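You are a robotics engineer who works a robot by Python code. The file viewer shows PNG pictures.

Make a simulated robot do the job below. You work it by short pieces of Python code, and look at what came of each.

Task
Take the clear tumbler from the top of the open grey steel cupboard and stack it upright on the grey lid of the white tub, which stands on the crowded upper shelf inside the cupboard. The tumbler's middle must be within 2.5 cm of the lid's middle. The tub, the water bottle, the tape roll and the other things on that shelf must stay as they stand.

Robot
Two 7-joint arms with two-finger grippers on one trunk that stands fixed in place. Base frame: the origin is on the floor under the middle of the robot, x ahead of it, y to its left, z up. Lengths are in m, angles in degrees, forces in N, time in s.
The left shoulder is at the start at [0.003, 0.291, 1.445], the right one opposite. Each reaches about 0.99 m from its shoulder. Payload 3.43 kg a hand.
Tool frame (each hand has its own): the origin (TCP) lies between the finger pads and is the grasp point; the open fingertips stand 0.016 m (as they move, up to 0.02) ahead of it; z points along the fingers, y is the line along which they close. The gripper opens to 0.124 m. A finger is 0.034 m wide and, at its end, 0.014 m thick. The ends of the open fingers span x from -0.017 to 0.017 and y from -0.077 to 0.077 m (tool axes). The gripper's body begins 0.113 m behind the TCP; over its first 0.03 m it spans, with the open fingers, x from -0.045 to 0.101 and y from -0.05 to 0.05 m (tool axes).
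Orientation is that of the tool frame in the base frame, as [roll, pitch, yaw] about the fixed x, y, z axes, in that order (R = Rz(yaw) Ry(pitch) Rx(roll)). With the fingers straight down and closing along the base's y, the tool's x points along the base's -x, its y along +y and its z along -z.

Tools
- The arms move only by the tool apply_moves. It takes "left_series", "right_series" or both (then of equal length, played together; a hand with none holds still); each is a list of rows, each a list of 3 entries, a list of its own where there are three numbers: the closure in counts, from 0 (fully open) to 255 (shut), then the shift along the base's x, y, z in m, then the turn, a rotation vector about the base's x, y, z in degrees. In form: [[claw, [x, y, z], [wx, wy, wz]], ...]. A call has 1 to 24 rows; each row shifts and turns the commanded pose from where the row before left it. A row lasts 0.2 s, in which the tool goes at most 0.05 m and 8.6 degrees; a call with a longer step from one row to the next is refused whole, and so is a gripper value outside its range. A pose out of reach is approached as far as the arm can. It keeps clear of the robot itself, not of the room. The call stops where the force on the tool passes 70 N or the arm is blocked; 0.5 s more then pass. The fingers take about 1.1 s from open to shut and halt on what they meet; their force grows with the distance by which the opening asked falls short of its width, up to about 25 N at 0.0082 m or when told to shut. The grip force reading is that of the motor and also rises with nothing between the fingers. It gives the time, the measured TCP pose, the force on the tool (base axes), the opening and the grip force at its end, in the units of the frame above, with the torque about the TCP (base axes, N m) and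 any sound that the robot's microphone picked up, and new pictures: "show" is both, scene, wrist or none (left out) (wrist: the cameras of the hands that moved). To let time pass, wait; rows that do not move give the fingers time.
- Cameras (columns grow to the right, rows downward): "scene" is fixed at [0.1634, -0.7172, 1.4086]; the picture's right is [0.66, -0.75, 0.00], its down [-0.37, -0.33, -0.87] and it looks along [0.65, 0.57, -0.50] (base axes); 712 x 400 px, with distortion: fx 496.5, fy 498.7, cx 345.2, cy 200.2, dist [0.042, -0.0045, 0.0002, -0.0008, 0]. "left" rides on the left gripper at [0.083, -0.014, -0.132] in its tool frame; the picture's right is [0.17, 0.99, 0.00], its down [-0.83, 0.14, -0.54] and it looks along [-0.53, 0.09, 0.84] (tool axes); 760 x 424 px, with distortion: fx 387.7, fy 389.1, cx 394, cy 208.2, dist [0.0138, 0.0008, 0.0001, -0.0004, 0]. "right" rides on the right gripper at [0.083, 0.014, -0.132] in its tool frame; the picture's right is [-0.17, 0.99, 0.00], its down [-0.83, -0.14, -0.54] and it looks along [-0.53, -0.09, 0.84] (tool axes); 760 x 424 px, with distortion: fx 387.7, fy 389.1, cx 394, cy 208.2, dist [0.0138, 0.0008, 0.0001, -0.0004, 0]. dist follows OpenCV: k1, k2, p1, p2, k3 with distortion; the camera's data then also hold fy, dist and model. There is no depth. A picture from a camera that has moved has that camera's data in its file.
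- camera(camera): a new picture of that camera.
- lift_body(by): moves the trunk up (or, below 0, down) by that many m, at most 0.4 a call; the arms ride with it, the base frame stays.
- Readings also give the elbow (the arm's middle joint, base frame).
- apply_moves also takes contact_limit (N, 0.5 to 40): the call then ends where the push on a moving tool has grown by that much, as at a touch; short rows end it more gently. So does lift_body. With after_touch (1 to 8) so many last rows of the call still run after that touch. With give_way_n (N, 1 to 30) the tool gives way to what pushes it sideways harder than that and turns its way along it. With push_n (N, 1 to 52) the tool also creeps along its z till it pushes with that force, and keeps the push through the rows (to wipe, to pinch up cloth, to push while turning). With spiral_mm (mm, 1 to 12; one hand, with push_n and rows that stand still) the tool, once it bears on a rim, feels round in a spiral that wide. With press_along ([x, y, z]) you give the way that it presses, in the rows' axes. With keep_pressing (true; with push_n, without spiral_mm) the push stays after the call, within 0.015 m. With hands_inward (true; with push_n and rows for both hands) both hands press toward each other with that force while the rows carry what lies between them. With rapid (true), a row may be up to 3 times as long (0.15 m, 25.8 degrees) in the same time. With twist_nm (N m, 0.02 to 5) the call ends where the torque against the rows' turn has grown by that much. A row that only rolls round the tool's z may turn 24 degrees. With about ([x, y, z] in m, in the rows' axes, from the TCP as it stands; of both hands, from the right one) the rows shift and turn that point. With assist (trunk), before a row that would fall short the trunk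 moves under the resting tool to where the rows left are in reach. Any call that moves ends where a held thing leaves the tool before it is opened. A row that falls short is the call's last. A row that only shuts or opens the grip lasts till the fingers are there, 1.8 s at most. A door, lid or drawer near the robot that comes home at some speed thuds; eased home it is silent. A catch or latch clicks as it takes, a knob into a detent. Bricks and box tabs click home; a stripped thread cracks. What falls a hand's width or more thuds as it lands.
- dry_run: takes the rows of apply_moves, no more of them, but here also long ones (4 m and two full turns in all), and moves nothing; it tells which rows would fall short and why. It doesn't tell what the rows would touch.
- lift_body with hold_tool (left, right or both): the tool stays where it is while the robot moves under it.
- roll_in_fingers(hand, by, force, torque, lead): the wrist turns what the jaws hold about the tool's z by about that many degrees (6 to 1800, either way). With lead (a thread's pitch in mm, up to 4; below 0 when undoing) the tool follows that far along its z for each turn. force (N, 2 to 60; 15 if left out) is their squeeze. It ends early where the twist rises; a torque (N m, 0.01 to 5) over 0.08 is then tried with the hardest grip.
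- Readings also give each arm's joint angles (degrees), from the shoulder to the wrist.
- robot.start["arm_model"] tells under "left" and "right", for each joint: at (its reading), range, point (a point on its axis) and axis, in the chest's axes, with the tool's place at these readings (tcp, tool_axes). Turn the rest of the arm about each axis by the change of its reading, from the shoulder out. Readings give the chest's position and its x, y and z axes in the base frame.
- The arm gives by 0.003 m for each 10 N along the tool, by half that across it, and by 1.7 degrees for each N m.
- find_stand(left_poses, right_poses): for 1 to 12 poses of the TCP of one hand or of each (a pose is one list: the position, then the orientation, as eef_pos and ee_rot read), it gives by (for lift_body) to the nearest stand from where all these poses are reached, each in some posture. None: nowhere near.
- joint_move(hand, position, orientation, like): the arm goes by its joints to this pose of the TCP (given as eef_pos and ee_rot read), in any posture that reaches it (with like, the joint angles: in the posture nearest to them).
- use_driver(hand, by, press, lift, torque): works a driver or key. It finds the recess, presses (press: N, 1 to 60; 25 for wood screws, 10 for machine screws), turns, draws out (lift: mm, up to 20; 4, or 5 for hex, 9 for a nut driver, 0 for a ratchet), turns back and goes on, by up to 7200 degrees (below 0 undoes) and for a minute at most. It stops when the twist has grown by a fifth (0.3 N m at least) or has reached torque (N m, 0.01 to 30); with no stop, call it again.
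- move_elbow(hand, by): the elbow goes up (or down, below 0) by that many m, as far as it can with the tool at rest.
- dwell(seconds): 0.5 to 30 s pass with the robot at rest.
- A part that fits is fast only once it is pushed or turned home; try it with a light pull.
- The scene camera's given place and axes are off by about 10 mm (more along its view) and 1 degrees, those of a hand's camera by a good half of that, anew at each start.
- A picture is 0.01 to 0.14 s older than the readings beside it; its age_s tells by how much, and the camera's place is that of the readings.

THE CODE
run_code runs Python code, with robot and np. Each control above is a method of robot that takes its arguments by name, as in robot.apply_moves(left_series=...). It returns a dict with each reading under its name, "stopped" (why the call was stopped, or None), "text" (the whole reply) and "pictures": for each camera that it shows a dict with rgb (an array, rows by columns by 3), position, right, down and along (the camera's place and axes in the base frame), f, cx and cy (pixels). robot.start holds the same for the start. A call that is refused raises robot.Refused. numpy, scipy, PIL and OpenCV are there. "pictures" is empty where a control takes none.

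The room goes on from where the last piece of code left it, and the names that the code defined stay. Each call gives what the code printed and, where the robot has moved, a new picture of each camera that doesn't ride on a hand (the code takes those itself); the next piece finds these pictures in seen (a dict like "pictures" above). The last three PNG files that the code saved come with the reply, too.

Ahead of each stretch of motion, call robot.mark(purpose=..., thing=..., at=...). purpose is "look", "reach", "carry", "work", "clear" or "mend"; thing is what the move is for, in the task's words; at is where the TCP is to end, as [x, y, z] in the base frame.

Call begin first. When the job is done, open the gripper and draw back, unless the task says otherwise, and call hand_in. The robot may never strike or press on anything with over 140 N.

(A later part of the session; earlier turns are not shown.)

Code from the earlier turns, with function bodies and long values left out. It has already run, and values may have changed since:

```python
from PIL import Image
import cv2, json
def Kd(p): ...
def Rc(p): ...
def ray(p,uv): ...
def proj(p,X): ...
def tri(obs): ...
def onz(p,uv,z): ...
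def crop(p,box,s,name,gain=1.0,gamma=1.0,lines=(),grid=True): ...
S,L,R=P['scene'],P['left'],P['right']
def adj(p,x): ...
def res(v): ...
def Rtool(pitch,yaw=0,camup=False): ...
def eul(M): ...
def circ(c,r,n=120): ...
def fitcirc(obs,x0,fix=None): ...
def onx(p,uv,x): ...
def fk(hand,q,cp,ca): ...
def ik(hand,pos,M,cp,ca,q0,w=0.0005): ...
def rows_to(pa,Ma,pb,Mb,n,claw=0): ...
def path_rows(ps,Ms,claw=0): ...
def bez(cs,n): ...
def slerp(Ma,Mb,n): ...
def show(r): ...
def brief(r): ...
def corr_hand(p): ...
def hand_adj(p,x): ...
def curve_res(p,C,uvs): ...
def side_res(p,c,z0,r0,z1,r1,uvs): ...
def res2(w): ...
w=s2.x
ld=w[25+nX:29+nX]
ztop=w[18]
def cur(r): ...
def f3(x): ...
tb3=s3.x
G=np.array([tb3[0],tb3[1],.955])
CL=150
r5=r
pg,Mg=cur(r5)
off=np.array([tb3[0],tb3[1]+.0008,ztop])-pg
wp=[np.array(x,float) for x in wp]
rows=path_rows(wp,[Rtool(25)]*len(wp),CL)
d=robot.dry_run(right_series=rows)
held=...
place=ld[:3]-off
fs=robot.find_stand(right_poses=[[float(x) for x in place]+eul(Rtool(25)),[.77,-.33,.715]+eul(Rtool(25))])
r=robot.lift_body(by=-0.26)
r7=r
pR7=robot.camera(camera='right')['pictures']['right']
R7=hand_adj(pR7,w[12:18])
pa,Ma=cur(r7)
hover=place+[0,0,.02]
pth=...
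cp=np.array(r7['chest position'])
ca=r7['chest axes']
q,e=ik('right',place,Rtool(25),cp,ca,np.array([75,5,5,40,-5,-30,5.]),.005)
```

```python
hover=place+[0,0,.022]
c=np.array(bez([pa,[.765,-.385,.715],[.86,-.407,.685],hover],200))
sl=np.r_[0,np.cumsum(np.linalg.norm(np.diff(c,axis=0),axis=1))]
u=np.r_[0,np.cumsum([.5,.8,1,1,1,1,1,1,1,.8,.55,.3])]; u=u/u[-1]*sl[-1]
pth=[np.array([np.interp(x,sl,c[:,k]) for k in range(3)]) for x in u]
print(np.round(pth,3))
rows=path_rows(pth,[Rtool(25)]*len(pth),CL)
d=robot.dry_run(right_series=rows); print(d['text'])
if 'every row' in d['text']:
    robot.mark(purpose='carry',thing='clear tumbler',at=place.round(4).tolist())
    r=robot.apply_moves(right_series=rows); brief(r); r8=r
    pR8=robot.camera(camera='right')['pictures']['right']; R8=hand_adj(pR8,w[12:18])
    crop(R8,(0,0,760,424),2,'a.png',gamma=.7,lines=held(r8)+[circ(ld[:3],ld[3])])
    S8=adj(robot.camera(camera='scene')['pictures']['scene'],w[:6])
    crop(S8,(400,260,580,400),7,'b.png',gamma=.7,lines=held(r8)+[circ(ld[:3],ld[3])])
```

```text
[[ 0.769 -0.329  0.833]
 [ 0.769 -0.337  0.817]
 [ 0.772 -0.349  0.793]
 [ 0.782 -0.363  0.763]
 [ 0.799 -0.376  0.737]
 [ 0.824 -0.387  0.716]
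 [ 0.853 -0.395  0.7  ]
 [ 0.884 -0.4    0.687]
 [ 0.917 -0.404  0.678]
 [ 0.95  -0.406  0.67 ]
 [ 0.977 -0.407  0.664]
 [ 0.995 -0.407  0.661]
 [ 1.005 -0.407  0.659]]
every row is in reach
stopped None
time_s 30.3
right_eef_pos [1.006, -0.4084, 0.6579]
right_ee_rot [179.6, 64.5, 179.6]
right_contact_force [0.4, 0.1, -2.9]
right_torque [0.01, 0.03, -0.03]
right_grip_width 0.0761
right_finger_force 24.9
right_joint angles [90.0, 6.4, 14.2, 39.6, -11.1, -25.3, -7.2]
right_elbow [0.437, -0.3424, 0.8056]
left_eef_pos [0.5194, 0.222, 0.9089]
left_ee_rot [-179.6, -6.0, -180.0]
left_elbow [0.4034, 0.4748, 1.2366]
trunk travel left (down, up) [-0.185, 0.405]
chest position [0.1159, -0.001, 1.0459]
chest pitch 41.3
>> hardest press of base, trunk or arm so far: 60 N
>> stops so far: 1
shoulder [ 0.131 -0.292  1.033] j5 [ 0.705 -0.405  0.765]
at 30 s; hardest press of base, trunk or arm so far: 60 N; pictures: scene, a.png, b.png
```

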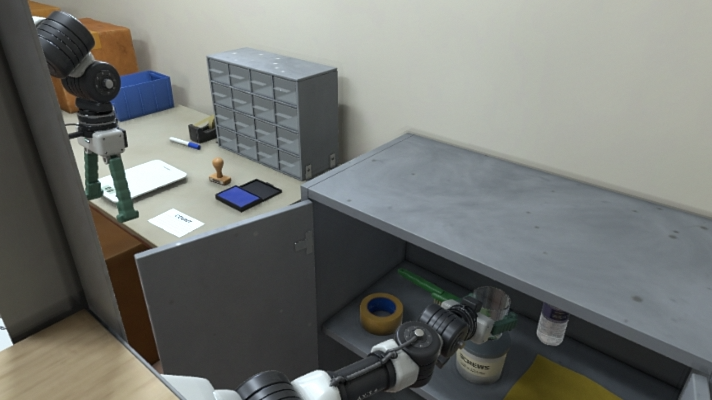

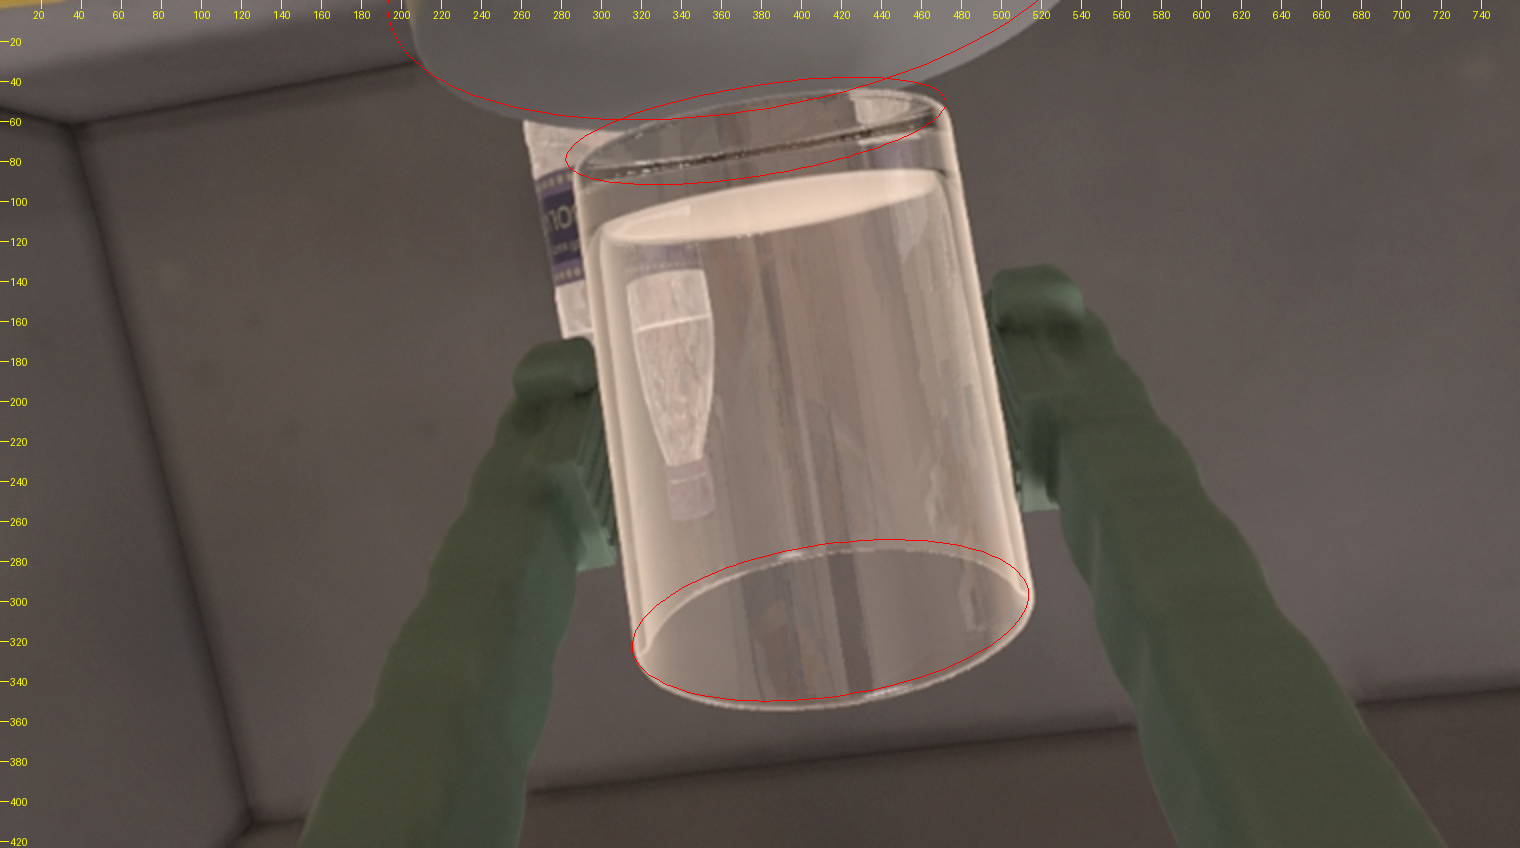

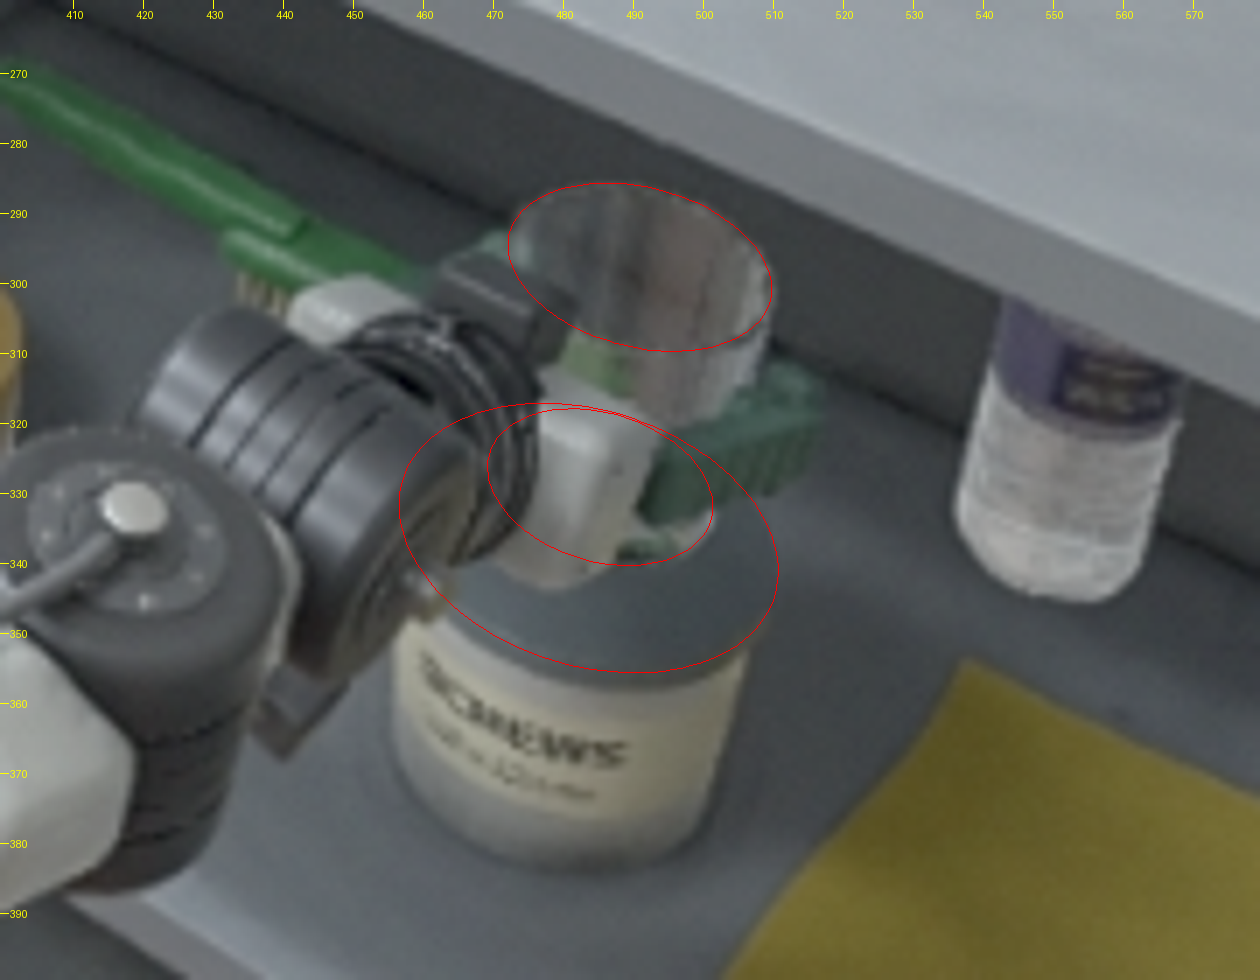

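```python
rows=[[CL,[-.001,.002,-.005],[0,0,0]],[CL,[0,.002,-.005],[0,0,0]],[CL,[0,0,-.003],[0,0,0]]]+[[CL,[0,0,-.002],[0,0,0]]]*8
print(robot.dry_run(right_series=rows)['text'])
r=robot.apply_moves(right_series=rows,contact_limit=3.5); brief(r); r9=r
pR9=robot.camera(camera='right')['pictures']['right']; R9=hand_adj(pR9,w[12:18])
crop(R9,(0,0,760,424),2,'a.png',gamma=.7,lines=[circ(ld[:3],ld[3])])
```

```text
every row is in reach
stopped stopped in row 9 (right hand): the force on the tool changed by as much as was asked; the commanded pose now lies on the row's line, as far along as the tool got
time_s 32.6
right_eef_pos [1.0055, -0.4042, 0.6397]
right_ee_rot [179.8, 64.7, 179.8]
right_contact_force [0.7, 0.0, 1.2]
right_torque [-0.04, -0.06, 0.02]
right_grip_width 0.0761
right_finger_force 25.0
right_joint angles [90.4, 6.4, 13.8, 35.5, -10.6, -21.4, -7.8]
right_elbow [0.4408, -0.3441, 0.8084]
left_eef_pos [0.5194, 0.222, 0.9088]
left_ee_rot [-179.6, -6.0, 179.9]
left_elbow [0.4034, 0.4748, 1.2366]
trunk travel left (down, up) [-0.186, 0.405]
chest position [0.1155, -0.0009, 1.046]
chest pitch 41.2
>> hardest press of base, trunk or arm so far: 60 N
>> stops so far: 1
shoulder [ 0.131 -0.292  1.033] j5 [ 0.704 -0.401  0.75 ]
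at 33 s; hardest press of base, trunk or arm so far: 60 N; pictures: scene, a.png
```

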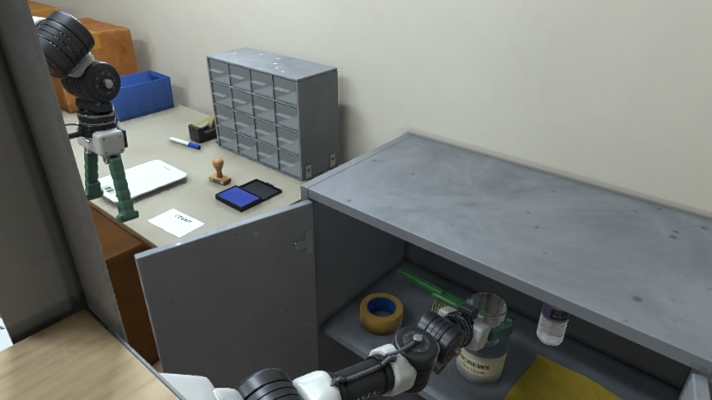

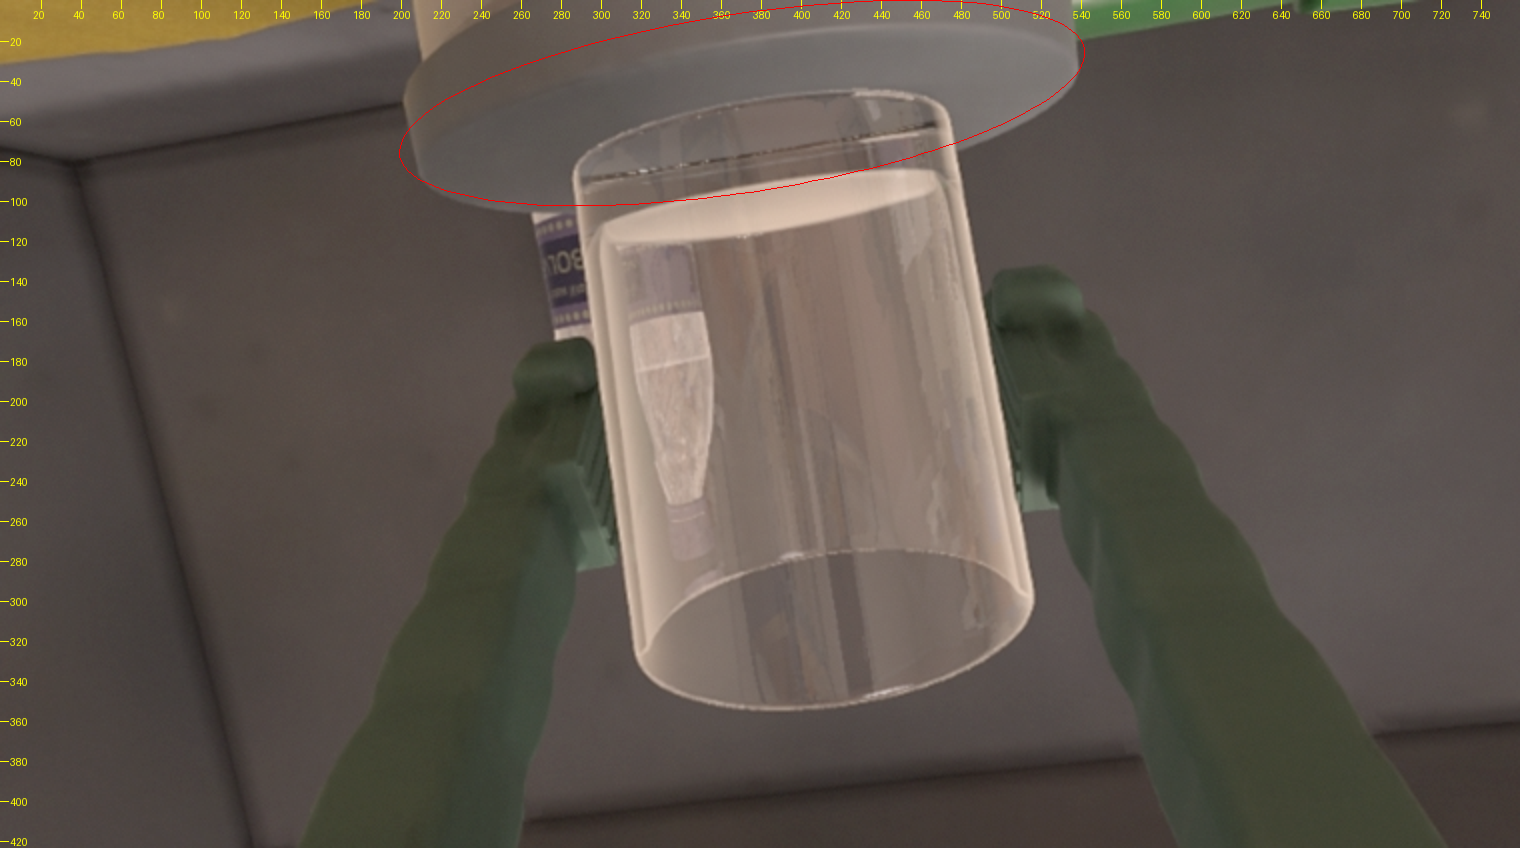

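```python
pa,Ma=cur(r9)
steps=[[-.012,0,.003],[-.025,0,.007],[-.035,0,.011],[-.04,.003,.013],[-.04,.005,.013],[-.033,.005,.011],[-.018,.003,.006]]
rows=[[0,[0,0,0],[0,0,0]]]+[[0,s,[0,0,0]] for s in steps]
end=pa+np.sum(steps,axis=0)
d=robot.dry_run(right_series=rows); print(d['text'],end)
if 'every row' in d['text']:
    robot.mark(purpose='clear',thing='clear tumbler',at=end.round(4).tolist())
    r=robot.apply_moves(right_series=rows); brief(r); r10=r
    pR10=robot.camera(camera='right')['pictures']['right']; R10=hand_adj(pR10,w[12:18])
    crop(R10,(0,0,760,424),2,'a.png',gamma=.7)
    S10=adj(robot.camera(camera='scene')['pictures']['scene'],w[:6])
    crop(S10,(340,250,620,400),5,'b.png',gamma=.7)
```

```text
every row is in reach [ 0.8025 -0.3882  0.7037]
stopped None
time_s 35.1
right_eef_pos [0.8016, -0.3878, 0.7025]
right_ee_rot [179.9, 64.6, 179.7]
right_contact_force [0.1, 0.1, 0.8]
right_torque [-0.02, 0.0, 0.0]
right_grip_width 0.1235
right_finger_force 0.1
right_joint angles [58.0, -1.4, 21.1, 102.2, -24.9, -53.5, 5.1]
right_elbow [0.2708, -0.2904, 0.6699]
left_eef_pos [0.5195, 0.222, 0.9088]
left_ee_rot [-179.6, -6.0, -180.0]
left_elbow [0.4068, 0.4719, 1.2345]
trunk travel left (down, up) [-0.186, 0.405]
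chest position [0.1157, -0.001, 1.0456]
chest pitch 41.3
>> hardest press of base, trunk or arm so far: 60 N
>> stops so far: 1
shoulder [ 0.131 -0.292  1.032] j5 [ 0.509 -0.394  0.77 ]
at 35 s; hardest press of base, trunk or arm so far: 60 N; pictures: scene, a.png, b.png
```

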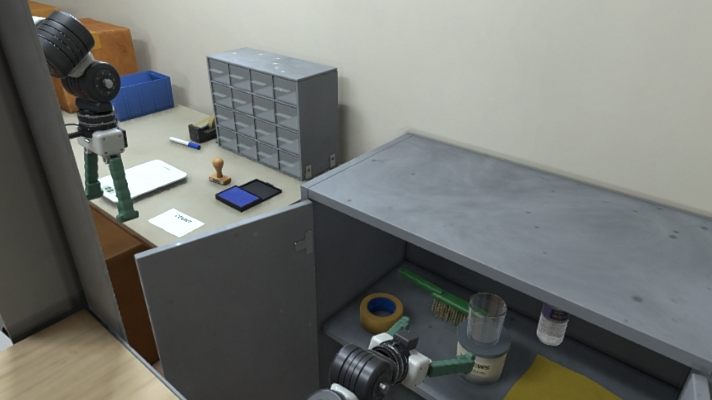

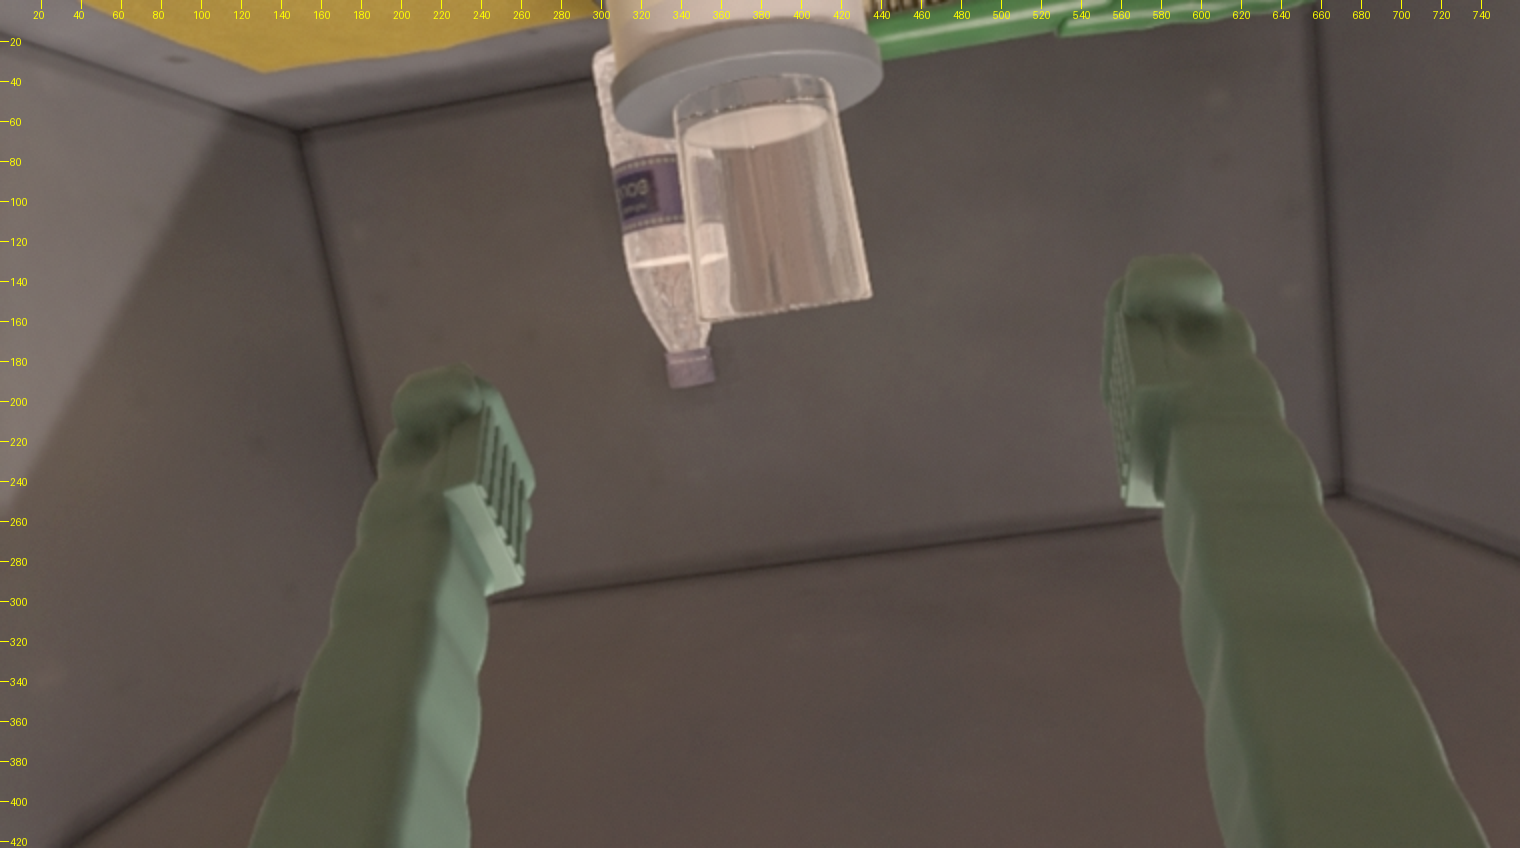

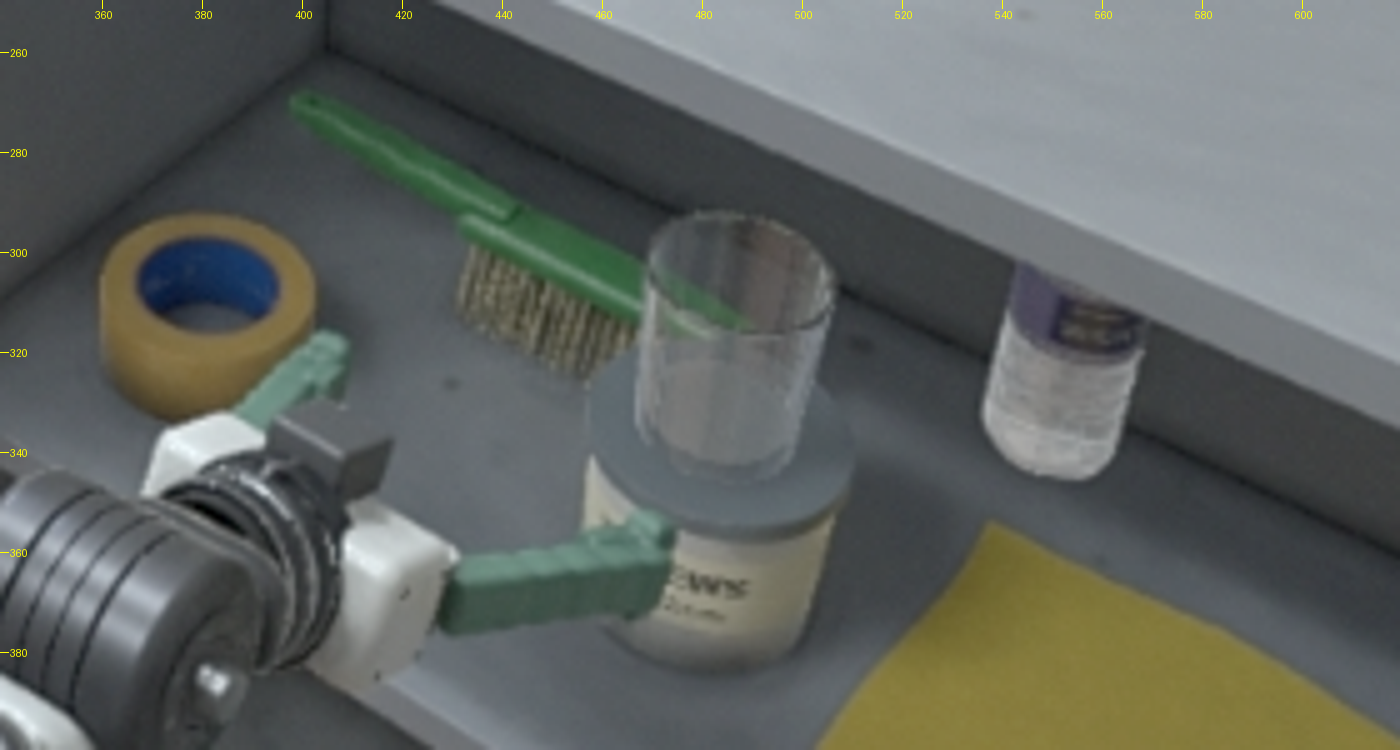

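```python
rimS10=[(469,300),(472,295),(478,292.3),(485,292),(494,294),(502,299.5),(506.2,307),(504,312.5),(498,315.5),(490,315.8),(480,313),(472,308)]
lidS10=[(457,334),(462,322),(509.8,338),(508,348),(500,354),(488,355.3),(476,353),(463,345)]
zl=.5865
a=fitcirc([(S10,rimS10)],[1,-.4,zl+.0907,.039],fix={2:zl+.0907})[0]; b=fitcirc([(S10,lidS10)],[1,-.4,zl,.059],fix={2:zl})[0]
print(a,b,'offset',np.hypot(*(a[:2]-b[:2])))
A=cv2.GaussianBlur(S['rgb'].astype(np.float32),(3,3),0); B=cv2.GaussianBlur(S10['rgb'].astype(np.float32),(3,3),0)
D=np.clip(np.abs(A-B).max(2)*4,0,255).astype(np.uint8)
Image.fromarray(D).resize((1424,800)).save('a.png')
```

```text
[ 1.0018 -0.4027  0.6772  0.039 ] [ 0.9998 -0.4064  0.5865  0.0585] offset 0.004205948168962603
at 35 s; hardest press of base, trunk or arm so far: 60 N; pictures: a.png
```

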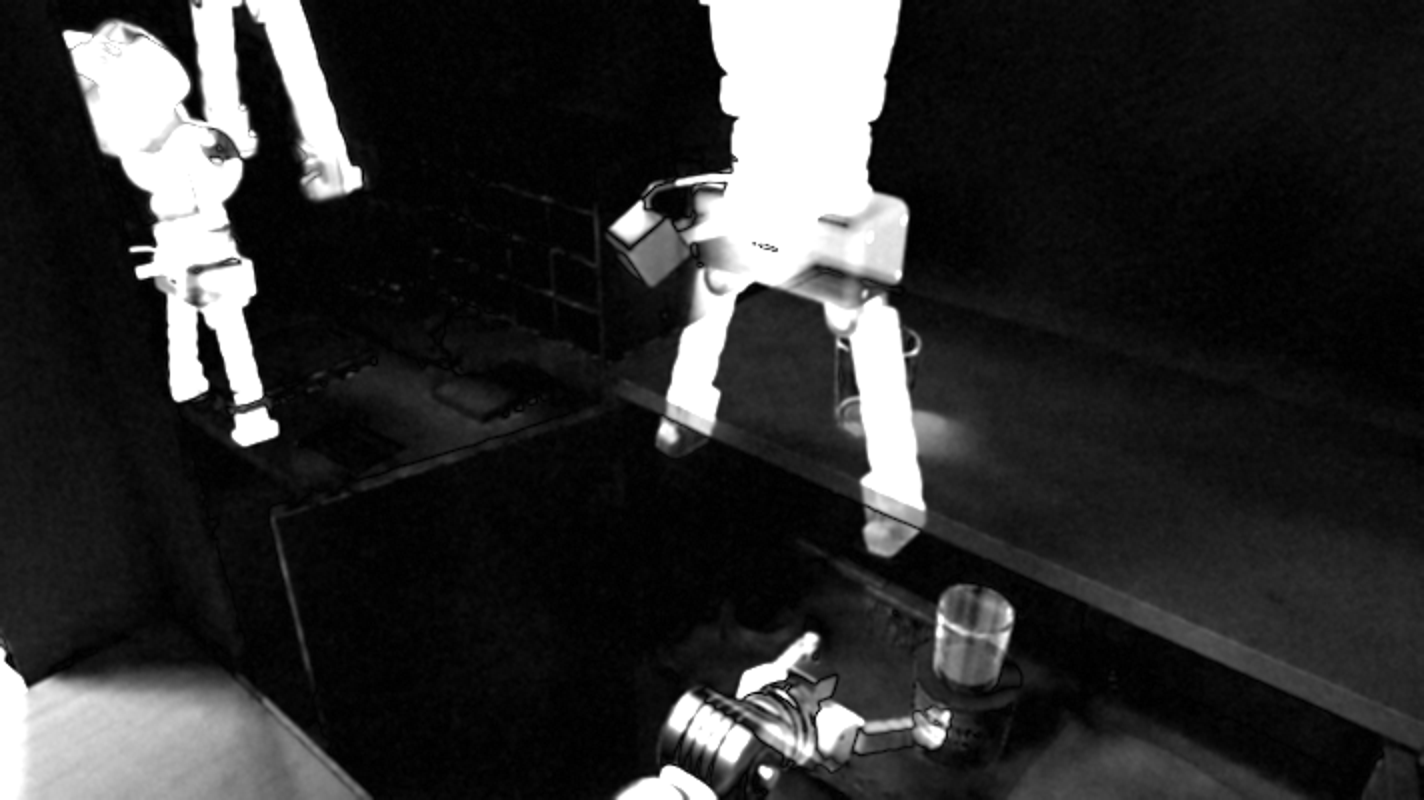

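Request:
hand_in()

```text
Handed in.
```

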